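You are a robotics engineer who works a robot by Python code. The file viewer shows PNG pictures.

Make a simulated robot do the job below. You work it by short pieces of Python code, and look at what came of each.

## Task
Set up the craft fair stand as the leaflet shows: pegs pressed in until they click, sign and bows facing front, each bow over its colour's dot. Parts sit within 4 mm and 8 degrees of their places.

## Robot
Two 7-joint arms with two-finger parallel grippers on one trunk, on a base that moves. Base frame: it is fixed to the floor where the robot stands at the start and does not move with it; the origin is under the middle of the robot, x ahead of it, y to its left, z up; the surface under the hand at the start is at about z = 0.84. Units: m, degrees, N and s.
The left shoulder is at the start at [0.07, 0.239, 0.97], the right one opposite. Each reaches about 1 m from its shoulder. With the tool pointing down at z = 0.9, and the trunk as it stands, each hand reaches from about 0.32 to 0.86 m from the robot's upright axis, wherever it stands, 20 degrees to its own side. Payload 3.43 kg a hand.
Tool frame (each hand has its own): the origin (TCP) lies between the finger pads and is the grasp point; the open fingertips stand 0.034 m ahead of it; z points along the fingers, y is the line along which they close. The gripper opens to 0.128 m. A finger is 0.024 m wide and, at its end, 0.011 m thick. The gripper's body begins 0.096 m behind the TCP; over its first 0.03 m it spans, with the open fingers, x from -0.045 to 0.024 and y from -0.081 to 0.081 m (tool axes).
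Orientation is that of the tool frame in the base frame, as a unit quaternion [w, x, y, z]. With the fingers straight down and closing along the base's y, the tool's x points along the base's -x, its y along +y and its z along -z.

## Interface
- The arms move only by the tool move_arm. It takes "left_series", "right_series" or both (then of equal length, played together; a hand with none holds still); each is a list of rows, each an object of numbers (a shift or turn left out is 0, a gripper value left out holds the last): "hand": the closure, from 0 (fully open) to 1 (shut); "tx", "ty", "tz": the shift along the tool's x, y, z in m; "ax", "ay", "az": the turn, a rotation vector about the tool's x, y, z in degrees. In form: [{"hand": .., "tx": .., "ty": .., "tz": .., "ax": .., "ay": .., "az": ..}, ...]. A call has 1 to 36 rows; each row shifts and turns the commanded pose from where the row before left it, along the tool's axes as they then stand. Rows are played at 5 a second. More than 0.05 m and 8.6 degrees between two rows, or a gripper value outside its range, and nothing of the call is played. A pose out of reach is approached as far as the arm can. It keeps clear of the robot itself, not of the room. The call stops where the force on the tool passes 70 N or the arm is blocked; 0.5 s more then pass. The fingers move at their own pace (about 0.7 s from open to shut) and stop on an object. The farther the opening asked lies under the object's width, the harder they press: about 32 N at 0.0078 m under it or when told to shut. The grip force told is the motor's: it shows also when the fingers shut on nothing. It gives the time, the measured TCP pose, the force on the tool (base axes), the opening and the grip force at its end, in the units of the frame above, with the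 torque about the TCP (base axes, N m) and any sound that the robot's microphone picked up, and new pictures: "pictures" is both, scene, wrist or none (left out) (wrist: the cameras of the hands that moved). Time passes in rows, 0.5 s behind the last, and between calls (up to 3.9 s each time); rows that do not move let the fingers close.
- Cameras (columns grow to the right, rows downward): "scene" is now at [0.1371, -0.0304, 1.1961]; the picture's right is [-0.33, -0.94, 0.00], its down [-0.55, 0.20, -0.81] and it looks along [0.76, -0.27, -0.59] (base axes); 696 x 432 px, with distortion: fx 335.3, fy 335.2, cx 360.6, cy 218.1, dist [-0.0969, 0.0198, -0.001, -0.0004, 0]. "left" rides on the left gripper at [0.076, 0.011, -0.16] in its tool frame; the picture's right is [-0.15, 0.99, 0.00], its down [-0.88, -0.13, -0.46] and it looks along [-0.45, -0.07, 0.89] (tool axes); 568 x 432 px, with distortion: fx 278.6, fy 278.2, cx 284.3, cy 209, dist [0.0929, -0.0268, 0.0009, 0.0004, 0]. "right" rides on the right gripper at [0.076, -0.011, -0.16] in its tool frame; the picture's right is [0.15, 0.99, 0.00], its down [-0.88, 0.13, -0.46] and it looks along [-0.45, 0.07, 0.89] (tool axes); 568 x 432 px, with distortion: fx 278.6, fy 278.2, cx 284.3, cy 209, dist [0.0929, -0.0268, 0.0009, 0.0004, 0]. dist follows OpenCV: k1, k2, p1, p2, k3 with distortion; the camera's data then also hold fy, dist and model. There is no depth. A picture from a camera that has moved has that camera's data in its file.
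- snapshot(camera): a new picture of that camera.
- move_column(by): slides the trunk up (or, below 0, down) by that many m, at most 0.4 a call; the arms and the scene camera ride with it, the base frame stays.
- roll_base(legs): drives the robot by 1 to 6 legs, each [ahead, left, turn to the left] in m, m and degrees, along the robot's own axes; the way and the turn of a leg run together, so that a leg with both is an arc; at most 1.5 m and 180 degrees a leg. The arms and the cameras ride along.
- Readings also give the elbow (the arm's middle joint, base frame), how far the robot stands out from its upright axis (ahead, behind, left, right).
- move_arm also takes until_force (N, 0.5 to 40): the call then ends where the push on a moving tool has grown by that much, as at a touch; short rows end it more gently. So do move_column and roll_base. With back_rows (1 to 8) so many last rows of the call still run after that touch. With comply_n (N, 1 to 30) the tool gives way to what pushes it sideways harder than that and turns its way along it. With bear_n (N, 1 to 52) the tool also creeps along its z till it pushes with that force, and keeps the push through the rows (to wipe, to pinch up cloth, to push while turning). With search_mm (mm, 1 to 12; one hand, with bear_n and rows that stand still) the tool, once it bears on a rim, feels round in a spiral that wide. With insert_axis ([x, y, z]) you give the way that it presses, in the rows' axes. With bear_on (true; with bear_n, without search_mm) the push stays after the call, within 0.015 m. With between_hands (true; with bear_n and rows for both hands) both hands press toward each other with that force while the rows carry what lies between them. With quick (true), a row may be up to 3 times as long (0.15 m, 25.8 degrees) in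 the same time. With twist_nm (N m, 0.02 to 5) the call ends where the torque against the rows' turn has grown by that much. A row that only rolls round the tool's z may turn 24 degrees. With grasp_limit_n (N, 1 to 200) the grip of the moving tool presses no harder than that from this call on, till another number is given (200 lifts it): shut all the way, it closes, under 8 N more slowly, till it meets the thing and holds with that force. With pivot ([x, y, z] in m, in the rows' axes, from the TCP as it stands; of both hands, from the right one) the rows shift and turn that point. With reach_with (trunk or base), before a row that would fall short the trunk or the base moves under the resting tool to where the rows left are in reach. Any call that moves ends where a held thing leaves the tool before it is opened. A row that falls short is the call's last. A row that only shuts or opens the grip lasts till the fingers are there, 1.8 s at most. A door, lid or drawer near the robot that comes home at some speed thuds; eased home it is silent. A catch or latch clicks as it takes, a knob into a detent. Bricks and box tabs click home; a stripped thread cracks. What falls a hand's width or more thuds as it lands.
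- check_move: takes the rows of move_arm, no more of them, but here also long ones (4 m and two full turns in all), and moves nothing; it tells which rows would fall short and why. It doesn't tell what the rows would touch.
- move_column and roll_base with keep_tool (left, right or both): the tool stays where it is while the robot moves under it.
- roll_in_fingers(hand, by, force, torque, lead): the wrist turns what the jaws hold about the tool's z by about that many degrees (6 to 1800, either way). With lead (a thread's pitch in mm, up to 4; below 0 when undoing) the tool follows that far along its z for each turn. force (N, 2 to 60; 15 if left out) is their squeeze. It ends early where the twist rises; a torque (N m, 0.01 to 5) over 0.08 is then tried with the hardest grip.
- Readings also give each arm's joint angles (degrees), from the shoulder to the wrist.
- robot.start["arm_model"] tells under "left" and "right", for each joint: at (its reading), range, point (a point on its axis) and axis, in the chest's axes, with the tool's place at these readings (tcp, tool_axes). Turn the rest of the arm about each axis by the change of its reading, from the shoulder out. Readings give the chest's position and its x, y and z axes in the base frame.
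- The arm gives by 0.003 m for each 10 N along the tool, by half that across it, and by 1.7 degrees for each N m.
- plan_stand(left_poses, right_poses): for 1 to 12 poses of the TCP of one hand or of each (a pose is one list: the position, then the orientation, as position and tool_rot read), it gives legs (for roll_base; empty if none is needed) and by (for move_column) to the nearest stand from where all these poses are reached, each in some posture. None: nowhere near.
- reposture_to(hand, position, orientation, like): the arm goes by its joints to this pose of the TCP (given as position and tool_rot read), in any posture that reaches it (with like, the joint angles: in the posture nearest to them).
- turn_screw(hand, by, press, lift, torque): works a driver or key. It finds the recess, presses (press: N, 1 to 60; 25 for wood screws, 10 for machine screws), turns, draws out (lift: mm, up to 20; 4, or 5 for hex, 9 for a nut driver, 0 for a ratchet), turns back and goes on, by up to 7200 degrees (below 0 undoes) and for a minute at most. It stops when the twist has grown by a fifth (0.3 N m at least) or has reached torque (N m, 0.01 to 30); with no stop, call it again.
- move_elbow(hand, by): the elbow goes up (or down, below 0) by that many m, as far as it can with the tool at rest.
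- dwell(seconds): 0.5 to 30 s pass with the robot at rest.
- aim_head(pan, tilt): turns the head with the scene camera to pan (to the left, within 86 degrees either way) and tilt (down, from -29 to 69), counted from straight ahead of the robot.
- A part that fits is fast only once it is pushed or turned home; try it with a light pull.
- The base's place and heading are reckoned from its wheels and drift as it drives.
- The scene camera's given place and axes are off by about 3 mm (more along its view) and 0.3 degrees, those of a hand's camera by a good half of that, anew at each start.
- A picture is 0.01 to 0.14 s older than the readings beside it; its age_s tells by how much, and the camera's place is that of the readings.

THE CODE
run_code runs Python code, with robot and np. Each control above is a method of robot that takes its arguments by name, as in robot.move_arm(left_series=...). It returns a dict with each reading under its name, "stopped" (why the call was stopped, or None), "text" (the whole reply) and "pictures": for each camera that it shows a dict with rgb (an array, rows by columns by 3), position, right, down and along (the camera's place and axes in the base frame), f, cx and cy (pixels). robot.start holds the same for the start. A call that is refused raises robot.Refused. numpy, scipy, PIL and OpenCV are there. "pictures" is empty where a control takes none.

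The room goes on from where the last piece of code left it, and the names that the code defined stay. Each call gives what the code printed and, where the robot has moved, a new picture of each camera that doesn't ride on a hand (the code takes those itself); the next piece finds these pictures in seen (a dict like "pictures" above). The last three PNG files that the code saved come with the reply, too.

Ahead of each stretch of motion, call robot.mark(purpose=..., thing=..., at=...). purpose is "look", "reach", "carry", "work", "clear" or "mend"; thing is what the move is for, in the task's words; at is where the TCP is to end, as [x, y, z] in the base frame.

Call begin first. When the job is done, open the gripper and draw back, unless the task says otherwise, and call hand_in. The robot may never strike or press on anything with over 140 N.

Request:
begin()

```text
The code runs in /workdir/runs/start0.
time: 0.0
left_position: [0.6339, 0.1041, 1.085]
left_tool_rot: [-0.001, 0.0, 1.0, 0.0]
left_contact_force: [0.1, 0.3, 1.0]
left_moment: [-0.01, -0.02, 0.04]
left_width: 0.1279
left_finger_force: 0.1
left_joint angles: [117.8, 17.5, -81.1, 67.2, -70.6, 115.2, -123.8]
left_elbow: [0.4401, 0.3365, 1.1707]
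right_position: [0.4785, -0.3627, 1.1183]
right_tool_rot: [0.0, 0.001, 1.0, 0.001]
right_contact_force: [0.2, -0.7, 0.4]
right_moment: [0.02, 0.02, 0.02]
right_width: 0.1282
right_finger_force: 0.0
right_joint angles: [-15.9, 136.9, 40.6, 94.5, -43.4, 99.2, -147.7]
right_elbow: [0.1863, -0.5167, 1.2781]
trunk travel left (down, up): [-0.45, 0.49]
robot x, y, heading: [0.0, -0.0022, -0.1]
stands out: [0.691, 0.299, 0.416, 0.606]
chest position: [0.0032, -0.0001, 0.9696]
chest axes: [[1.0, 0.0, -0.0037], [0.0, 1.0, 0.001], [0.0037, -0.001, 1.0]]
head pan, tilt: [-19.5, 35.7]
at 0 s; pictures: scene
```

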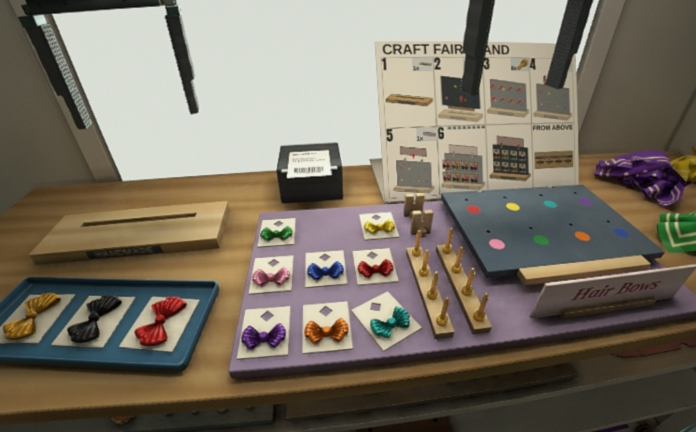

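```python
from PIL import Image
import cv2, json
print(robot.start.keys())
print({k:v for k,v in robot.start['arm_model'].items()})
def save(p,name,s=2):
    im=Image.fromarray(p['rgb'])
    im=im.resize((im.width*s,im.height*s),Image.LANCZOS); im.save(name)
P={}
for c in ['scene','left','right']:
    r=robot.snapshot(camera=c)
    p=r['pictures'][c]
    P[c]=p
    print(c,{k:v for k,v in p.items() if k!='rgb'})
    save(p,c+'.png',2 if c!='scene' else 3)
```

```text
dict_keys(['stopped', 'text', 'time', 'left_position', 'left_tool_rot', 'left_contact_force', 'left_moment', 'left_width', 'left_finger_force', 'left_joint angles', 'left_elbow', 'right_position', 'right_tool_rot', 'right_contact_force', 'right_moment', 'right_width', 'right_finger_force', 'right_joint angles', 'right_elbow', 'trunk travel left (down, up)', 'robot x, y, heading', 'stands out', 'chest position', 'chest axes', 'head pan, tilt', 'pictures', 'arm_model'])
{'left': {'at': [117.78, 17.49, -81.06, 67.17, -70.59, 115.18, -123.84], 'range': [[-66.0, 170.0], [-23.0, 147.0], [-147.0, 147.0], [2.0, 144.0], [-164.0, 164.0], [-115.0, 115.0], [-172.0, 172.0]], 'point': [[0.0664, 0.1642, 0.0004], [0.0664, 0.2404, 0.0004], [0.1746, 0.2791, 0.0579], [0.4333, 0.3386, 0.2011], [0.5103, 0.2786, 0.2573], [0.625, 0.1067, 0.3556], [0.6253, 0.1066, 0.3006]], 'axis': [[0.0, -1.0, 0.001], [-0.4694, 0.0009, 0.883], [-0.8421, -0.301, -0.4474], [0.505, -0.1491, -0.8502], [-0.5011, 0.7513, -0.4294], [0.8307, 0.5568, 0.0048], [-0.0064, 0.001, 1.0]], 'slides': [False, False, False, False, False, False, False], 'tcp': [0.6265, 0.1064, 0.1196], 'tool_axes': [[-1.0, 0.0001, -0.0064], [0.0001, 1.0, -0.001], [0.0064, -0.001, -1.0]]}, 'right': {'at': [-15.92, 136.94, 40.57, 94.47, -43.43, 99.24, -147.72], 'range': [[-66.0, 170.0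], [-23.0, 147.0], [-147.0, 147.0], [2.0, 144.0], [-164.0, 164.0], [-115.0, 115.0], [-172.0, 172.0]], 'point': [[0.0664, -0.1624, 0.0008], [0.0664, -0.2385, 0.0008], [0.0918, -0.3262, 0.0913], [0.1789, -0.5152, 0.3096], [0.2773, -0.4794, 0.351], [0.4681, -0.3588, 0.3889], [0.4685, -0.3588, 0.3339]], 'axis': [[0.0, -1.0, 0.001], [-0.9626, 0.0003, 0.2708], [0.1978, -0.6821, 0.7039], [-0.4856, 0.5556, 0.6749], [0.8335, 0.5271, 0.1658], [-0.5339, 0.8456, -0.0042], [0.0068, -0.0007, -1.0]], 'slides': [False, False, False, False, False, False, False], 'tcp': [0.4697, -0.359, 0.1529], 'tool_axes': [[-1.0, 0.0002, -0.0068], [0.0002, 1.0, -0.0007], [0.0068, -0.0007, -1.0]]}}
scene {'position': array([ 0.1371, -0.0304,  1.1961]), 'right': array([-3.341e-01, -9.425e-01,  3.000e-04]), 'down': array([-0.5534,  0.1959, -0.8095]), 'along': array([ 0.763 , -0.2706, -0.5871]), 'f': 335.3, 'cx': 360.6, 'cy': 218.1, 'fy': 335.2, 'dist': array([-0.0969,  0.0198, -0.001 , -0.0004,  0.    ]), 'model': 'radial', 'age_s': 0.042}
left {'position': array([0.5581, 0.1145, 1.2443]), 'right': array([0.1479, 0.989 , 0.0014]), 'down': array([ 0.88  , -0.1324,  0.4563]), 'along': array([ 0.4514, -0.0662, -0.8898]), 'f': 278.6, 'cx': 284.3, 'cy': 209.0, 'fy': 278.2, 'dist': array([ 0.0929, -0.0268,  0.0009,  0.0004,  0.    ]), 'model': 'radial', 'age_s': 0.036}
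right {'position': array([ 0.4019, -0.3723,  1.276 ]), 'right': array([-0.1466,  0.9891,  0.0023]), 'down': array([0.8805, 0.1294, 0.4561]), 'along': array([ 0.4508,  0.0689, -0.8899]), 'f': 278.6, 'cx': 284.3, 'cy': 209.0, 'fy': 278.2, 'dist': array([ 0.0929, -0.0268,  0.0009,  0.0004,  0.    ]), 'model': 'radial', 'age_s': 0.021}
at 0 s; pictures: left.png, right.png
```

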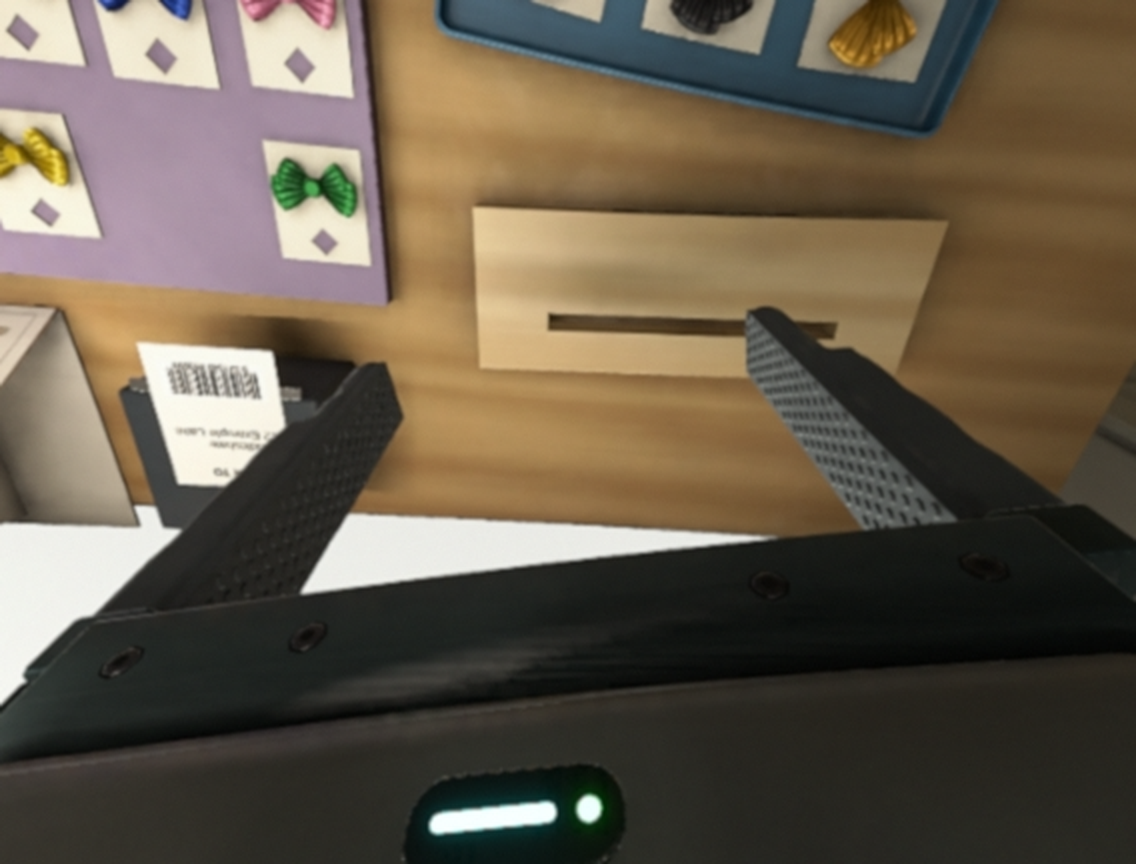

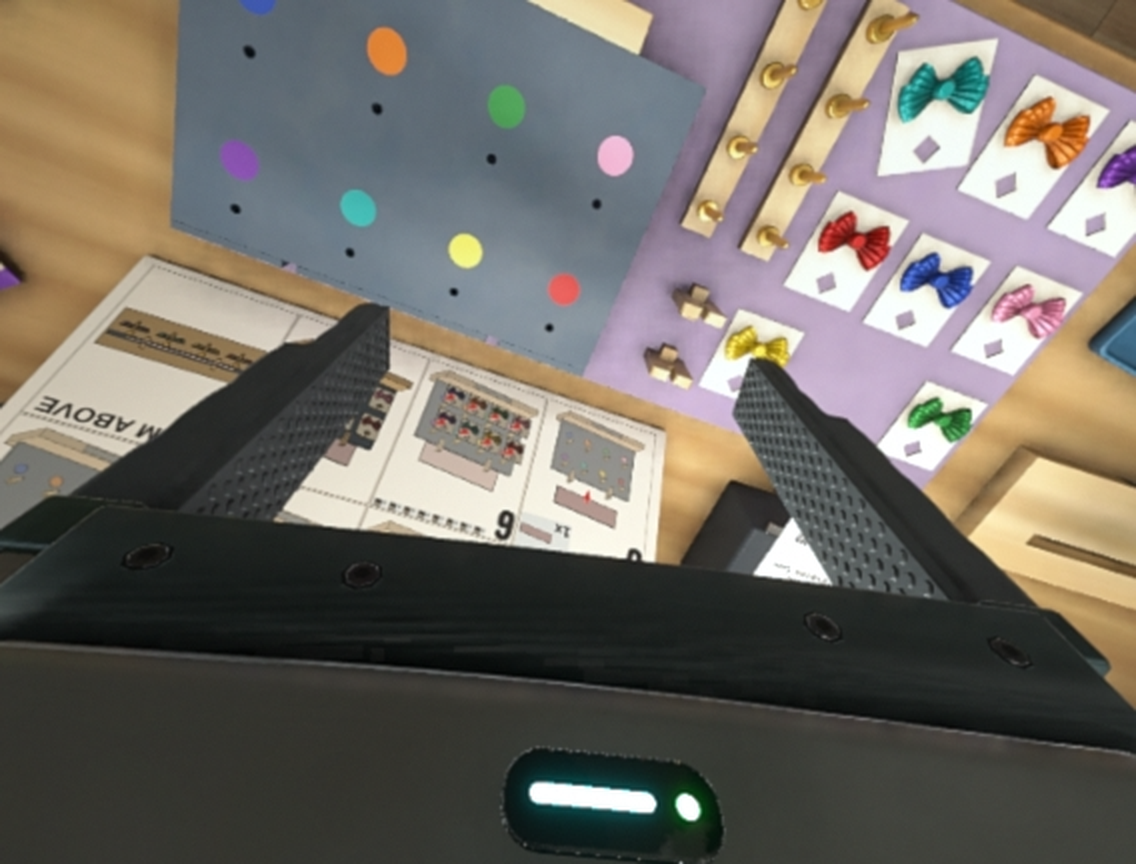

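View /workdir/runs/start0/scene.png

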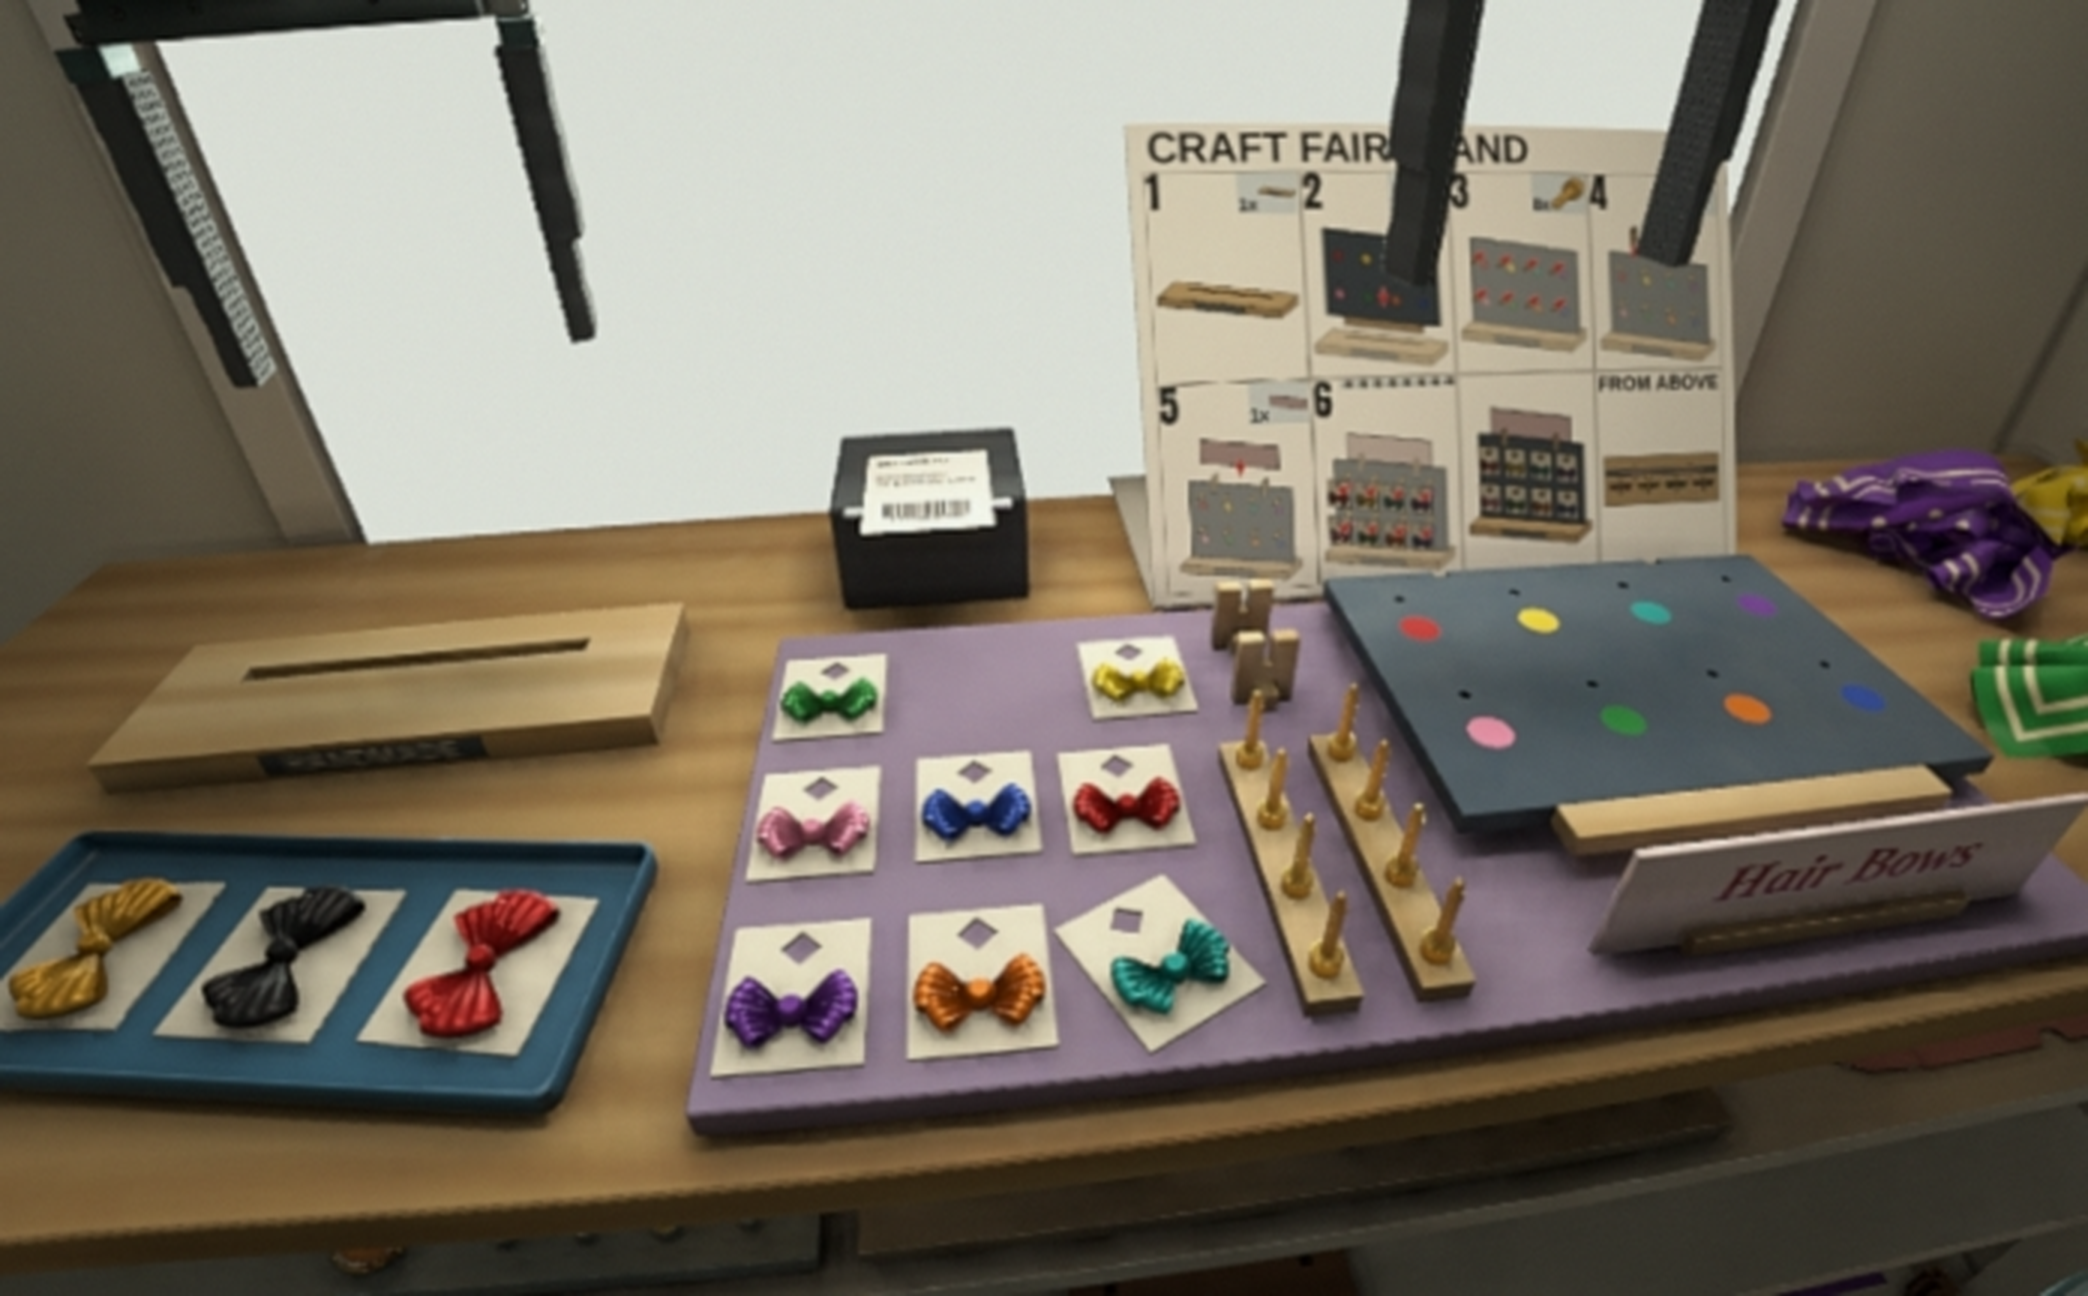

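```python
def crop(p,box,name,s=6,rot=0):
    a=p['rgb'] if isinstance(p,dict) else p
    im=Image.fromarray(a).crop(box)
    im=im.resize((im.width*s,im.height*s),Image.BICUBIC)
    if rot: im=im.rotate(rot,expand=True)
    im.save(name)
crop(P['scene'],(365,35,590,210),'a.png',7)
crop(P['scene'],(390,175,696,350),'b.png',6)
crop(P['right'],(0,110,350,300),'c.png',5,180)
```

```text
at 0 s; pictures: a.png, b.png, c.png
```

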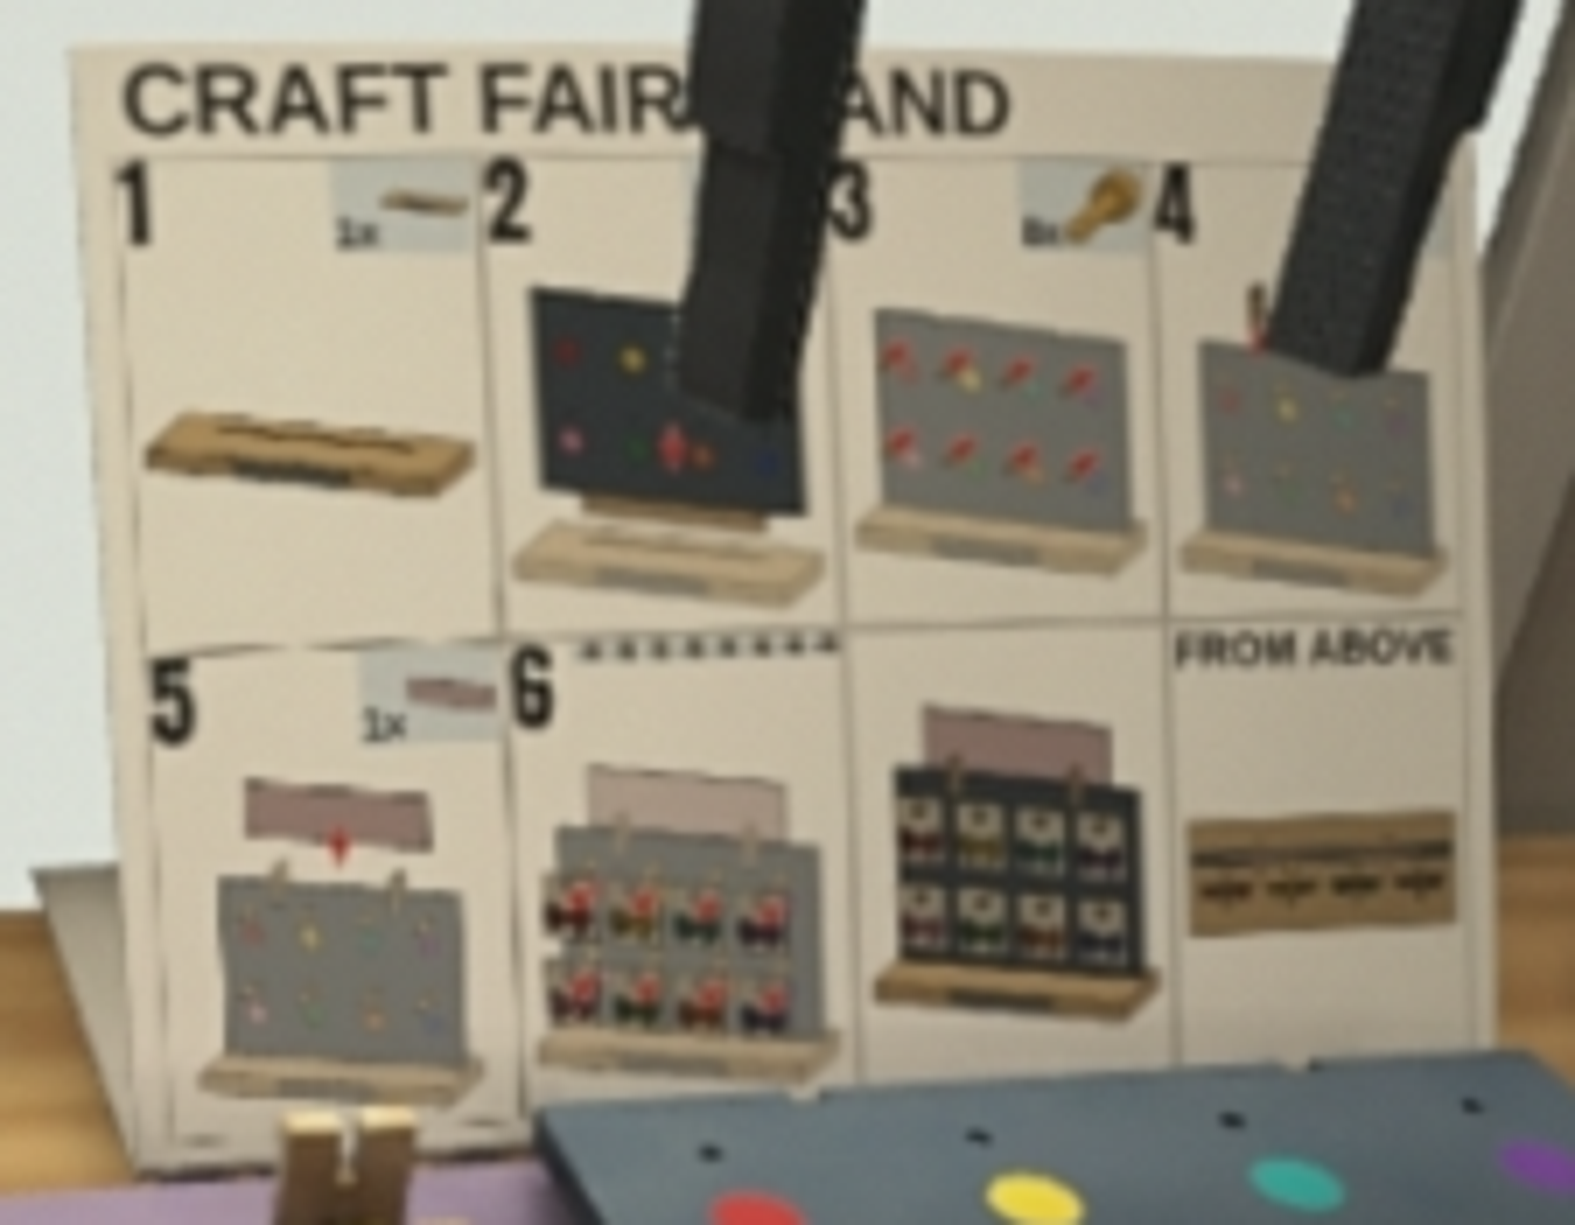

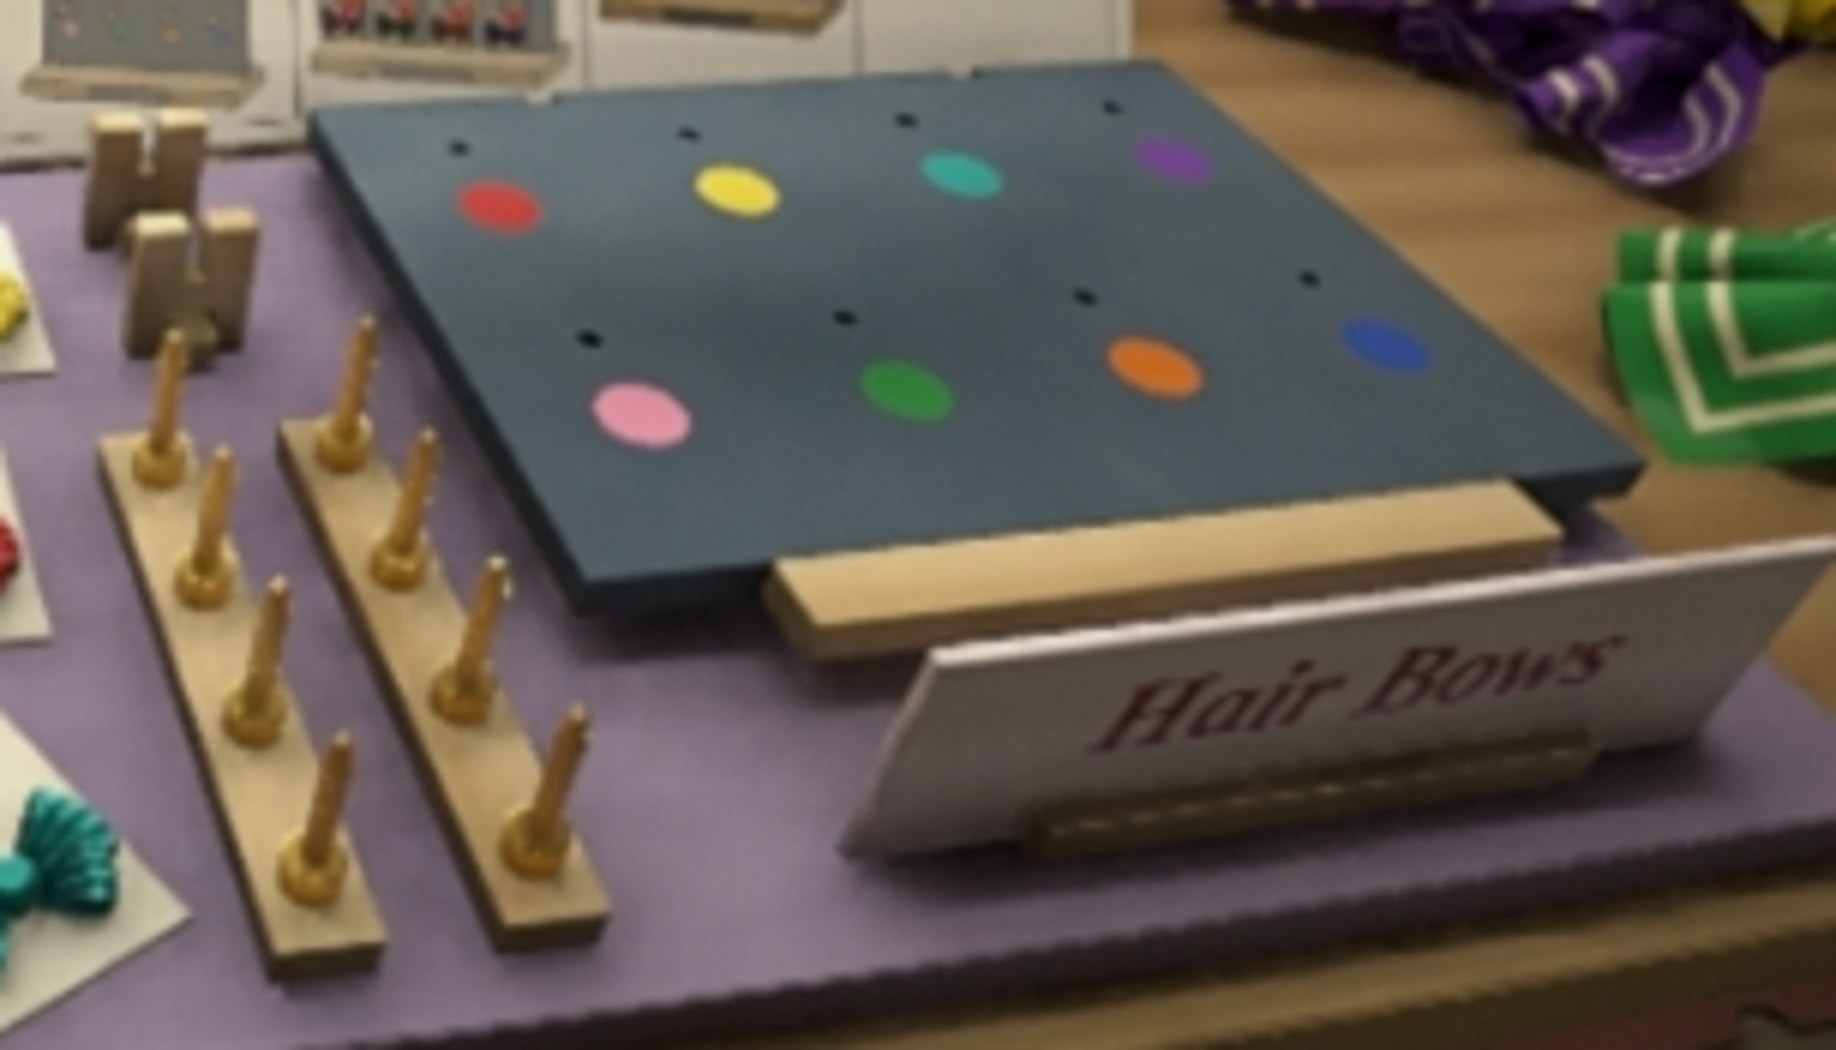

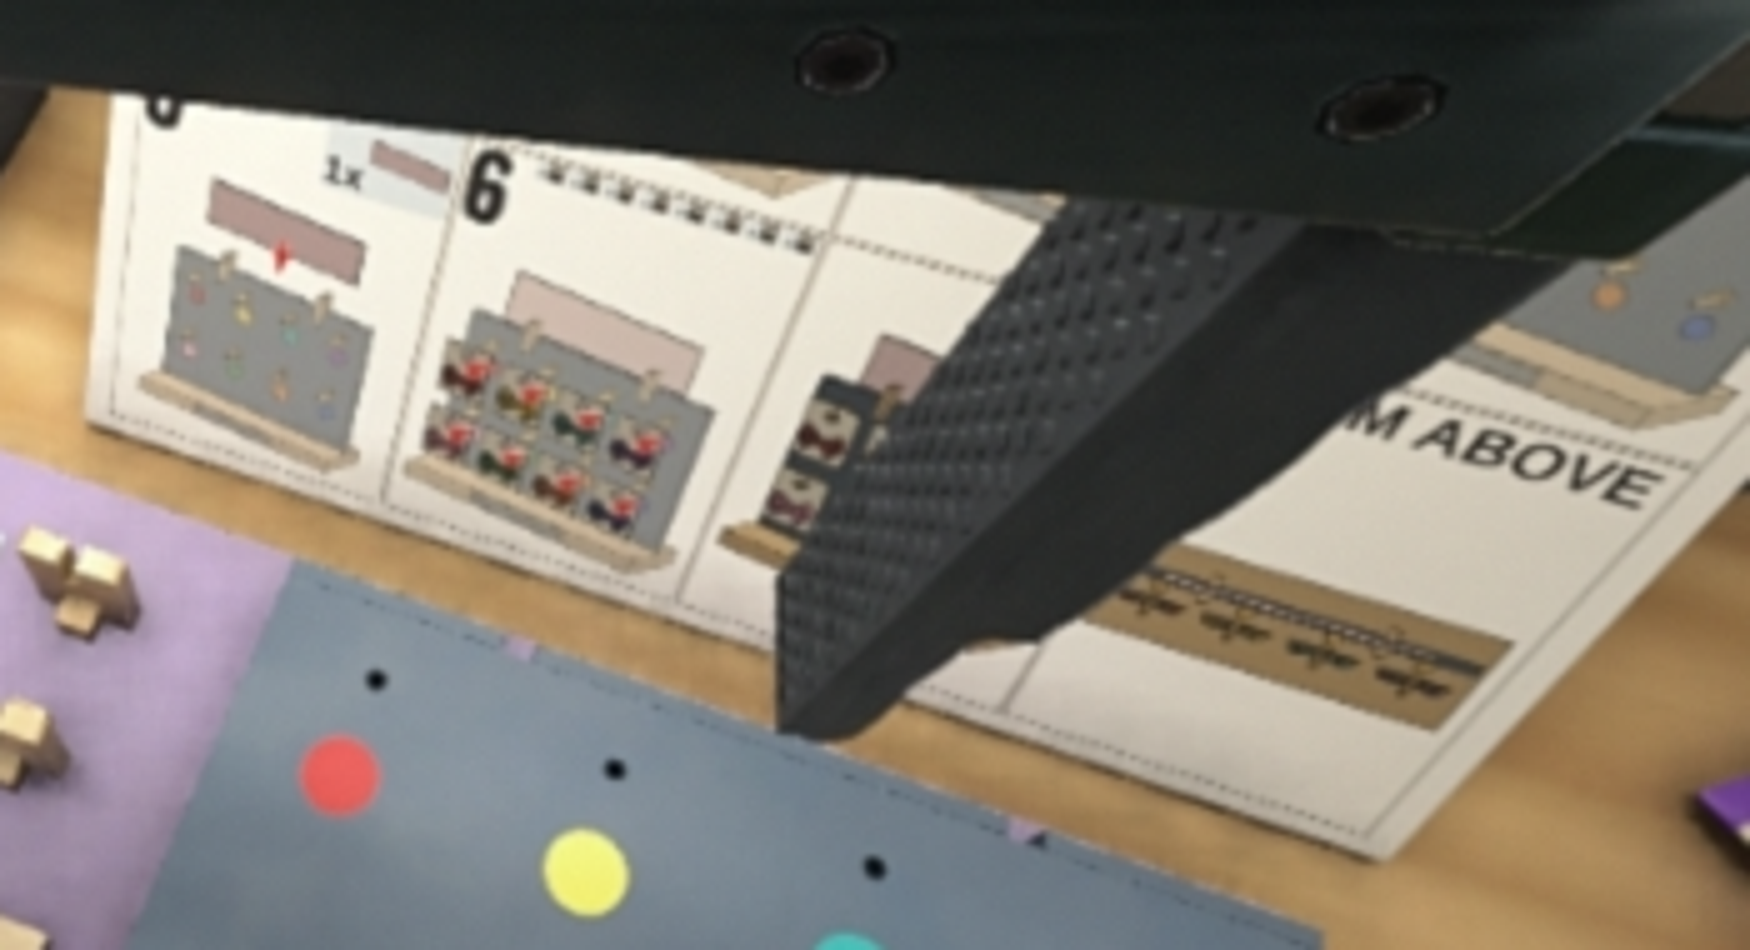

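```python
from scipy.spatial.transform import Rotation as Rot
np.set_printoptions(precision=4,suppress=True,linewidth=150)
def Kof(p): return np.array([[p['f'],0,p['cx']],[0,p.get('fy',p['f']),p['cy']],[0,0,1.]])
def Rof(p):
    M=np.array([p['right'],p['down'],p['along']],float).T
    u,s,vt=np.linalg.svd(M); return u@vt
def ray(p,uv):
    q=cv2.undistortPointsIter(np.array([[uv]],float),Kof(p),np.array(p['dist'],float),None,None,(3,50,1e-9))[0,0]
    d=Rof(p)@np.array([q[0],q[1],1.]); return np.array(p['position'],float),d/np.linalg.norm(d)
def proj(p,X):
    X=np.atleast_2d(np.array(X,float)); c=(X-p['position'])@Rof(p)
    uv,_=cv2.projectPoints(c,np.zeros(3),np.zeros(3),Kof(p),np.array(p['dist'],float)); return uv[:,0]
def onz(p,uv,z):
    o,d=ray(p,uv); return o+d*(z-o[2])/d[2]
def onplane(p,uv,p0,n):
    o,d=ray(p,uv); return o+d*((np.array(p0)-o)@n)/(d@n)
def tri(*obs):
    A=np.zeros((3,3));b=np.zeros(3);rs=[]
    for p,uv in obs:
        o,d=ray(p,uv);M=np.eye(3)-np.outer(d,d);A+=M;b+=M@o;rs.append((o,d))
    X=np.linalg.solve(A,b)
    return X,[round(float(np.linalg.norm(np.cross(X-o,d))),4) for o,d in rs]
def blob(p,uv,r=8,thr=0.5):
    # colour centroid
    a=p['rgb'].astype(float);u,v=int(round(uv[0])),int(round(uv[1]))
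    x0,y0=max(u-r,0),max(v-r,0)
    w=a[y0:v+r+1,x0:u+r+1]
    bg=np.median(np.concatenate([w[0],w[-1],w[:,0],w[:,-1]]),0)
    dd=np.linalg.norm(w-bg,axis=2); m=dd.max()
    wt=np.clip((dd-0.25*m)/(0.5*m),0,1)
    ys,xs=np.mgrid[:w.shape[0],:w.shape[1]]
    return np.array([(xs*wt).sum()/wt.sum()+x0,(ys*wt).sum()/wt.sum()+y0])
S=P['scene'];Rr=P['right'];L=P['left']
sd={'red':(473,209),'yellow':(513,206.5),'teal':(550,204),'purple':(585.5,201.5),'pink':(497,244),'green':(541,240),'orange':(582.5,236),'blue':(621,232.5)}
rd={'red':(282,144.5),'yellow':(232.5,125.5),'teal':(179,104),'purple':(119.5,80),'pink':(307.5,77.5),'green':(253,53),'orange':(193,25.5)}
for k in rd:
    a=blob(S,sd[k],10);b=blob(Rr,rd[k],13)
    print(k,a,b,tri((S,a),(Rr,b)))
sh={'red':(466.5,199.5),'yellow':(504.7,197.3),'teal':(541,195),'purple':(575,193),'pink':(488.3,231.3),'green':(530.7,228),'orange':(571,224.5),'blue':(608,221.3)}
rh={'red':(274.5,163.5),'yellow':(226.5,145.7),'teal':(175,126),'purple':(117.5,104.3),'pink':(298,101.7),'green':(245.7,79.3),'orange':(188.3,54),'blue':(124.7,25.7)}
H0={}
for k in rh:
    a=blob(S,sh[k],4);b=blob(Rr,rh[k],5)
    H0[k]=tri((S,a),(Rr,b))[0]
    print(k,a,b,tri((S,a),(Rr,b)))
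```

```text
red [472.6005 208.6028] [281.6988 144.1065] (array([ 0.5011, -0.359 ,  0.8856]), [0.0027, 0.0027])
yellow [512.2883 206.1255] [232.3215 125.0222] (array([ 0.4854, -0.4289,  0.8854]), [0.0023, 0.0023])
teal [549.1289 203.0386] [178.6328 103.7195] (array([ 0.4698, -0.4977,  0.8867]), [0.0027, 0.0027])
purple [586.7167 199.5352] [119.3254  79.949 ] (array([ 0.4522, -0.566 ,  0.8909]), [0.0009, 0.0009])
pink [496.4787 243.6748] [307.1598  77.3653] (array([ 0.414 , -0.3397,  0.8851]), [0.002, 0.002])
green [540.6796 239.6697] [252.735   52.8612] (array([ 0.3982, -0.4093,  0.8854]), [0.0019, 0.0019])
orange [581.9875 235.7629] [193.0219  25.1619] (array([ 0.3824, -0.4788,  0.8858]), [0.0018, 0.0018])
red [466.0412 199.3658] [274.1846 163.4421] (array([ 0.5307, -0.3659,  0.8844]), [0.0025, 0.0025])
yellow [504.2973 196.9066] [226.4676 145.5349] (array([ 0.5145, -0.4355,  0.885 ]), [0.0023, 0.0023])
teal [540.5374 194.5209] [174.5065 125.8772] (array([ 0.4986, -0.5049,  0.8857]), [0.0022, 0.0022])
purple [574.7978 192.5592] [117.32   104.0083] (array([ 0.4826, -0.5742,  0.8857]), [0.002, 0.002])
pink [487.8363 231.1415] [297.8509 101.6417] (array([ 0.4433, -0.3463,  0.8847]), [0.0021, 0.0021])
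green [530.2475 227.5153] [245.3131  79.0518] (array([ 0.4275, -0.4159,  0.8852]), [0.0022, 0.0022])
orange [570.358  224.1343] [188.0757  53.9958] (array([ 0.4116, -0.4852,  0.8857]), [0.0018, 0.0018])
blue [607.8028 221.0867] [124.2661  25.479 ] (array([ 0.3957, -0.5547,  0.8857]), [0.0016, 0.0016])
at 0 s; pictures: none, as the robot has not moved
```

```python
def gcrop(p,box,name,s=8,step=10,pts=None):
    from PIL import ImageDraw
    a=p['rgb'] if isinstance(p,dict) else p
    im=Image.fromarray(a).crop(box); im=im.resize((im.width*s,im.height*s),Image.BICUBIC)
    d=ImageDraw.Draw(im)
    for x in range((box[0]//step+1)*step,box[2],step):
        X=(x-box[0]+.5)*s; d.line([(X,0),(X,8)],fill=(255,0,0)); d.text((X+2,8),str(x),fill=(255,0,0))
        for y in range((box[1]//step+1)*step,box[3],step):
            Y=(y-box[1]+.5)*s; d.ellipse([X-1,Y-1,X+1,Y+1],fill=(0,255,255))
    for y in range((box[1]//step+1)*step,box[3],step):
        Y=(y-box[1]+.5)*s; d.line([(0,Y),(8,Y)],fill=(255,0,0)); d.text((10,Y-5),str(y),fill=(255,0,0))
    if pts is not None:
        for q in pts:
            X=(q[0]-box[0]+.5)*s;Y=(q[1]-box[1]+.5)*s
            d.line([(X-5,Y),(X+5,Y)],fill=(255,0,255)); d.line([(X,Y-5),(X,Y+5)],fill=(255,0,255))
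    im.save(name)
gcrop(S,(20,190,240,280),'a.png',8)
gcrop(S,(390,185,510,345),'b.png',9)
gcrop(Rr,(310,0,480,210),'c.png',7)
```

```text
at 0 s; pictures: a.png, b.png, c.png
```

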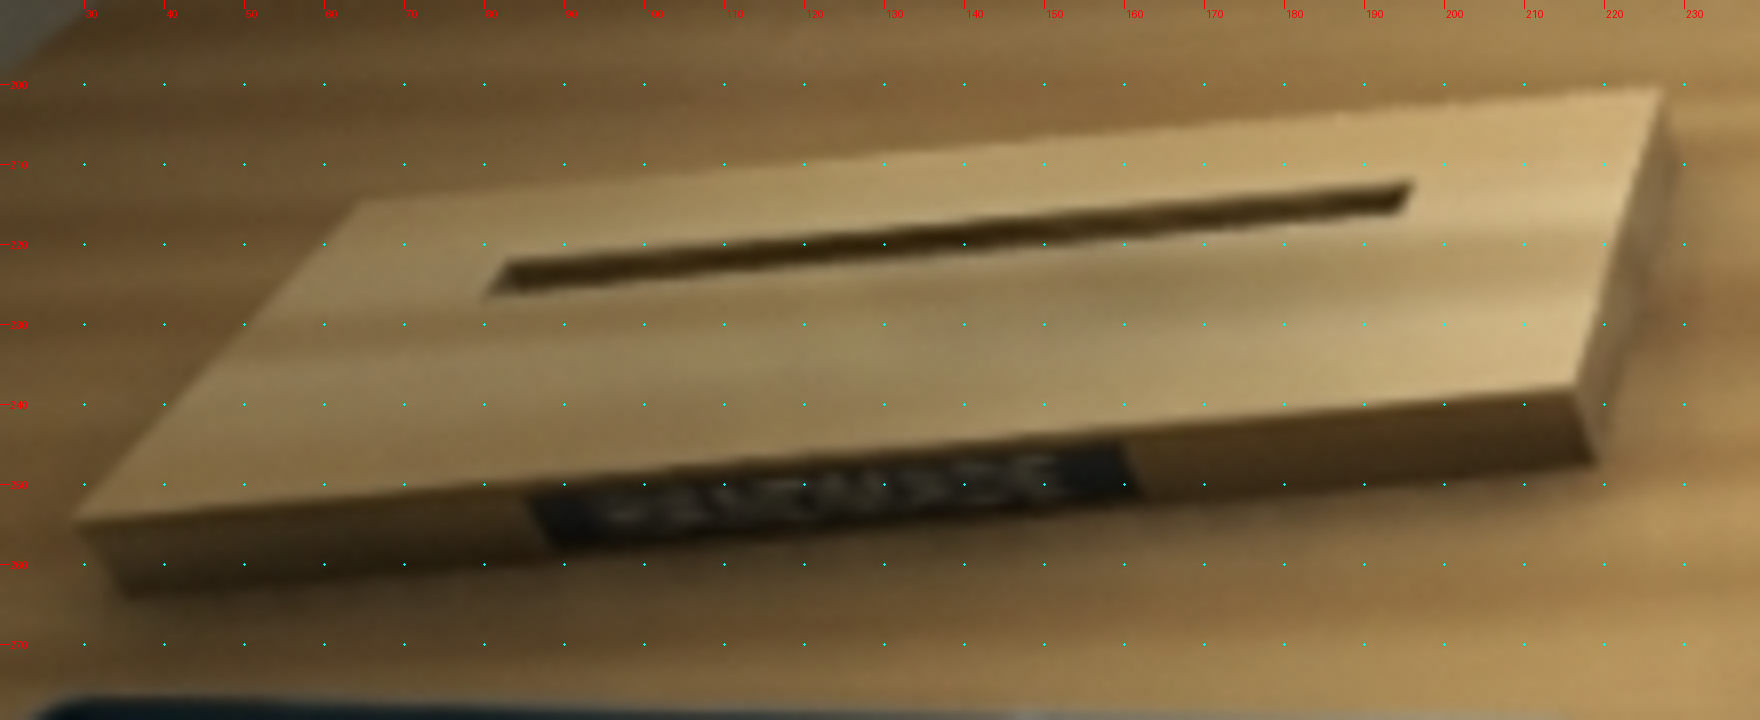

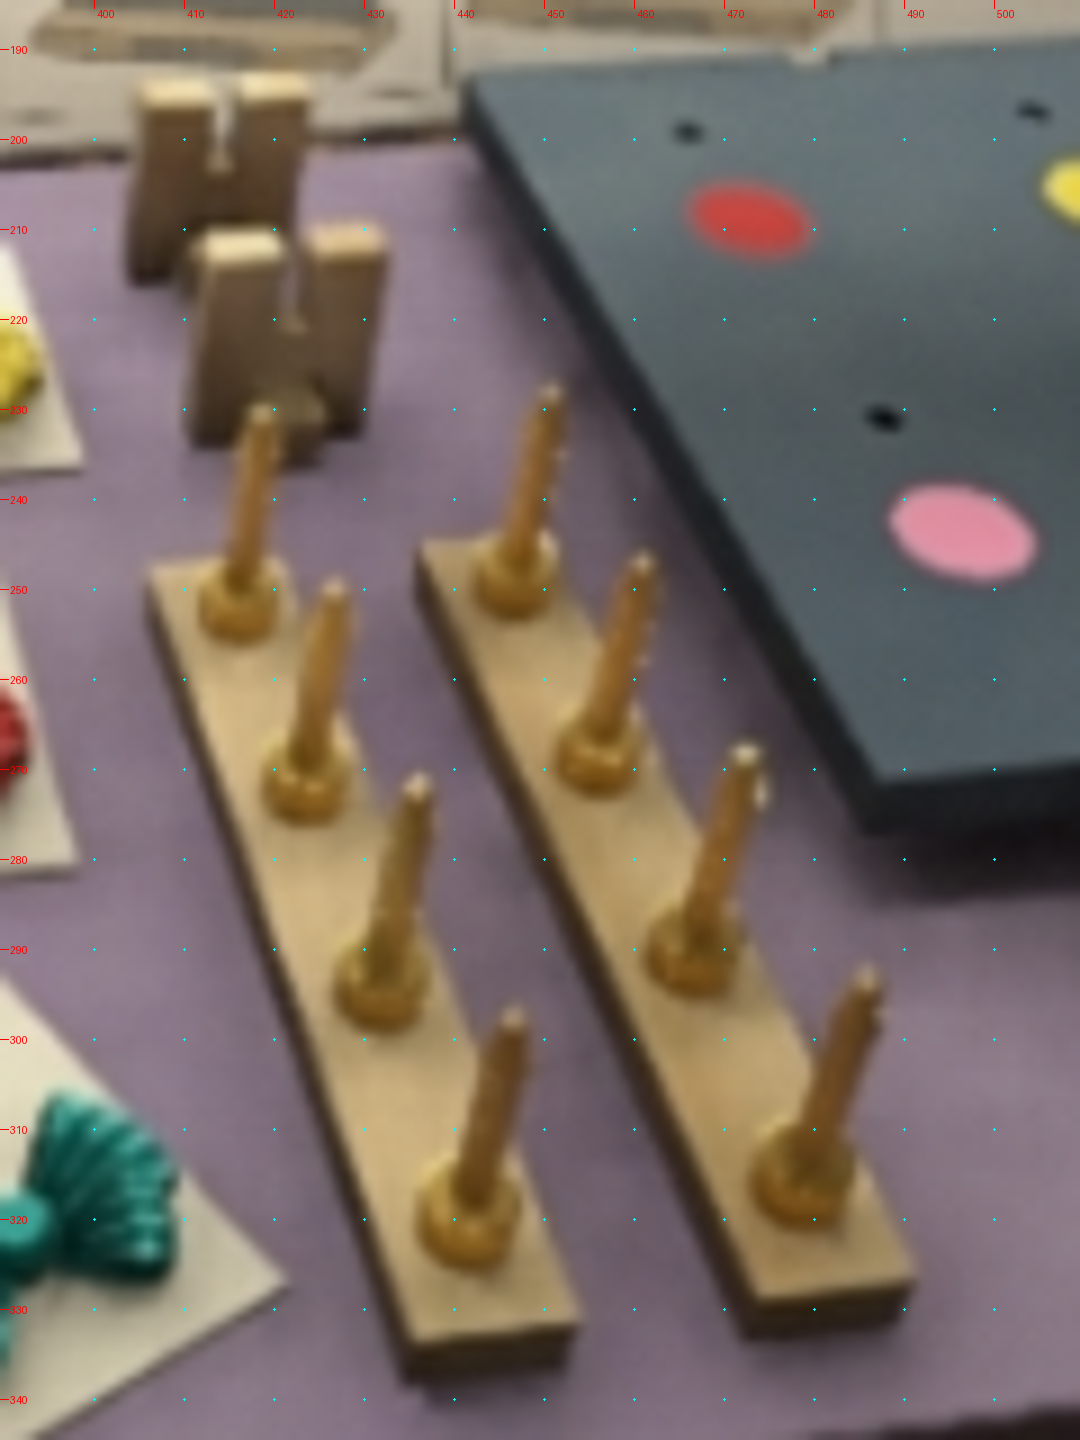

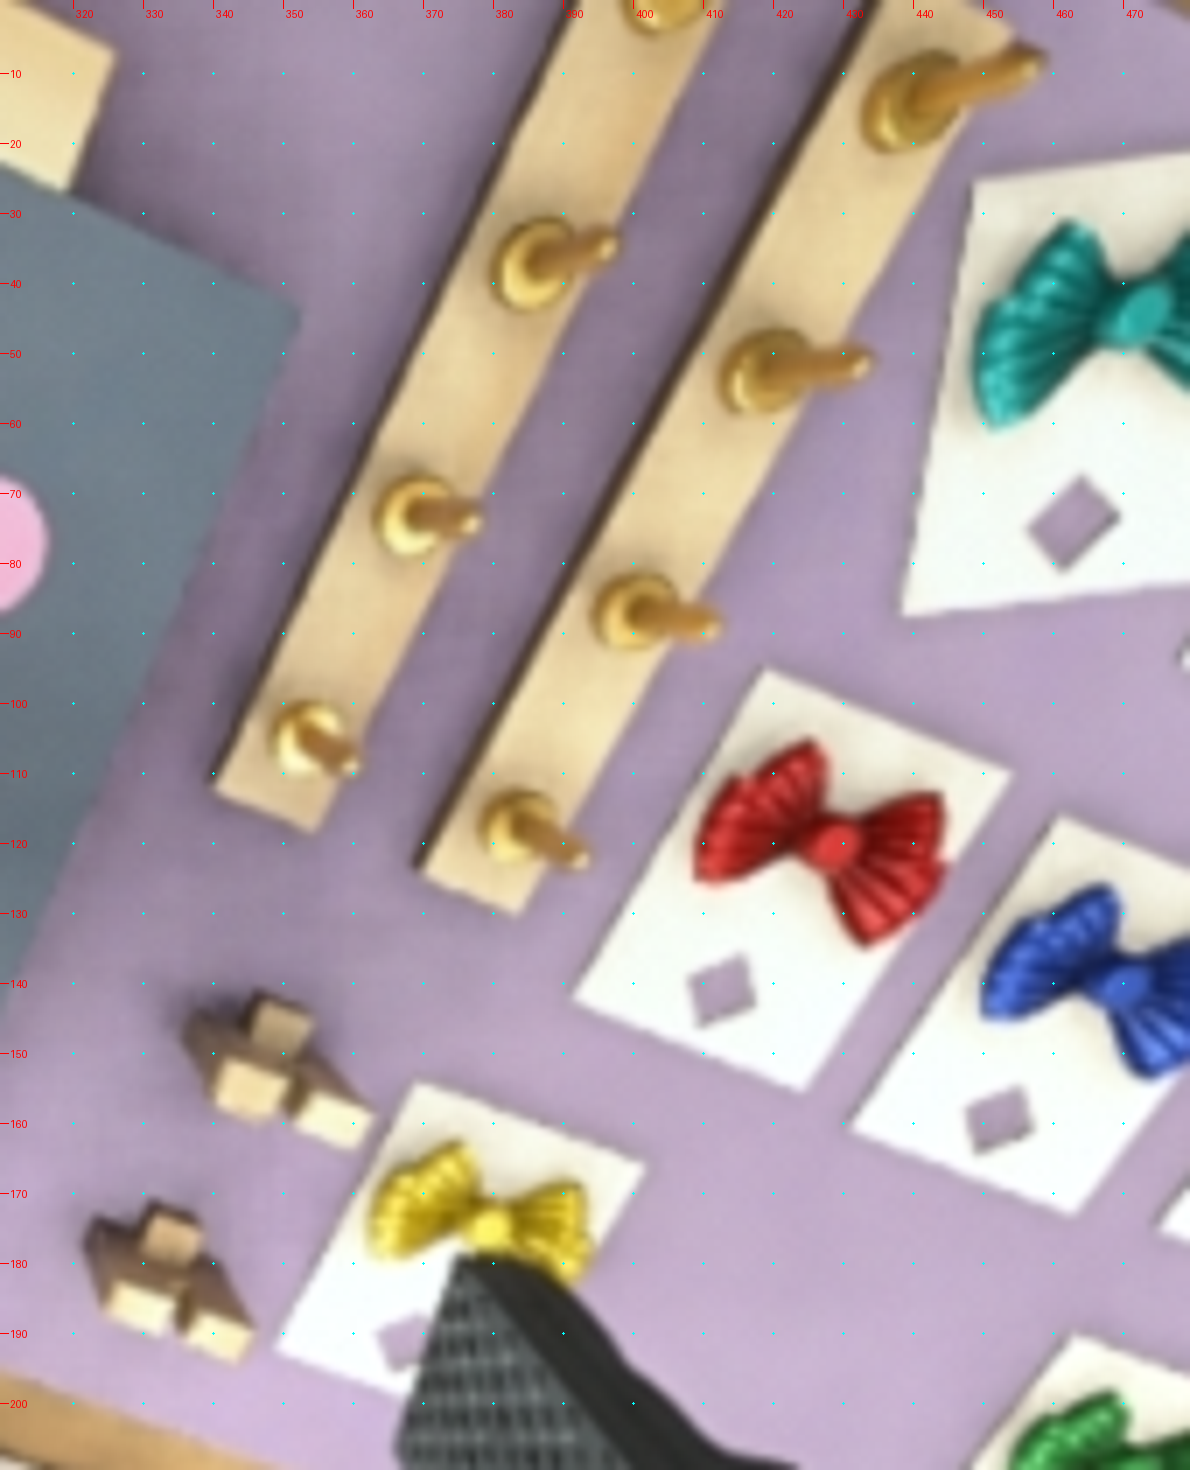

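```python
gcrop(L,(225,90,485,200),'a.png',7)
gcrop(S,(490,240,696,335),'b.png',9)
gcrop(S,(225,200,430,365),'c.png',8)
print('peg tips')
for a,b in [((418.5,230),(392.5,122)),((426.5,249.7),(411,89)),((436,271.7),(433,51.5)),((446.5,297.5),(457.5,8.5)),((450.7,228),(359.5,108.5)),((461,247),(377,74)),((472.3,268),(396.5,35))]:
    print(tri((S,a),(Rr,b)))
print('collars')
for a,b in [((416,250.5),(384,117.5)),((423.5,270),(400.5,87)),((432,292.5),(419.5,52.5)),((441.7,318.5),(440.5,14)),((446.7,247.5),(354,105)),((456,267.5),(369,73)),((466.5,289.5),(386,37))]:
    print(tri((S,a),(Rr,b)))
print('rack corners')
for a,b in [((406,247.5),(383.5,130)),((421,246.7),(369,124)),((436,244.7),(354.5,118.5))]:
    print(tri((S,a),(Rr,b)))
print('clip tops')
for a,b in [((409.3,195),(341,190.5)),((420,194),(330,186)),((416.5,211.7),(357,159)),((428,211),(345.5,155.5))]:
    print(tri((S,a),(Rr,b)))
print('panel')
for a,b in [((441.5,193),(291,188)),((487,271.3),(352.3,44.5)),((583.5,185),(85,112))]:
    print(tri((S,a),(Rr,b)))
```

```text
peg tips
(array([ 0.4481, -0.2273,  0.9138]), [0.0029, 0.0029])
(array([ 0.4096, -0.2186,  0.9128]), [0.0026, 0.0026])
(array([ 0.3707, -0.2098,  0.9134]), [0.0021, 0.0021])
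(array([ 0.332 , -0.201 ,  0.9134]), [0.0021, 0.0021])
(array([ 0.438 , -0.272 ,  0.9134]), [0.0026, 0.0026])
(array([ 0.3992, -0.2631,  0.9132]), [0.0021, 0.0021])
(array([ 0.3611, -0.2544,  0.9135]), [0.0021, 0.0021])
collars
(array([ 0.4478, -0.2267,  0.8774]), [0.0022, 0.0022])
(array([ 0.4092, -0.2182,  0.8774]), [0.0021, 0.0021])
(array([ 0.3703, -0.2094,  0.8776]), [0.002, 0.002])
(array([ 0.3317, -0.2008,  0.8772]), [0.0018, 0.0018])
(array([ 0.4377, -0.2713,  0.8784]), [0.0022, 0.0022])
(array([ 0.399 , -0.2627,  0.8768]), [0.002, 0.002])
(array([ 0.3602, -0.2541,  0.8764]), [0.0021, 0.0021])
rack corners
(array([ 0.4648, -0.2196,  0.8712]), [0.0023, 0.0023])
(array([ 0.4597, -0.2419,  0.8705]), [0.0023, 0.0023])
(array([ 0.455 , -0.2643,  0.8719]), [0.0021, 0.0021])
clip tops
(array([ 0.5513, -0.2645,  0.9018]), [0.0022, 0.0022])
(array([ 0.5465, -0.282 ,  0.9029]), [0.0024, 0.0024])
(array([ 0.5029, -0.2538,  0.902 ]), [0.0031, 0.0031])
(array([ 0.4997, -0.2712,  0.902 ]), [0.0022, 0.0022])
panel
(array([ 0.5648, -0.3361,  0.8838]), [0.0015, 0.0015])
(array([ 0.373 , -0.2931,  0.8835]), [0.002, 0.002])
(array([ 0.4991, -0.6157,  0.8851]), [0.0014, 0.0014])
at 0 s; pictures: a.png, b.png, c.png
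```

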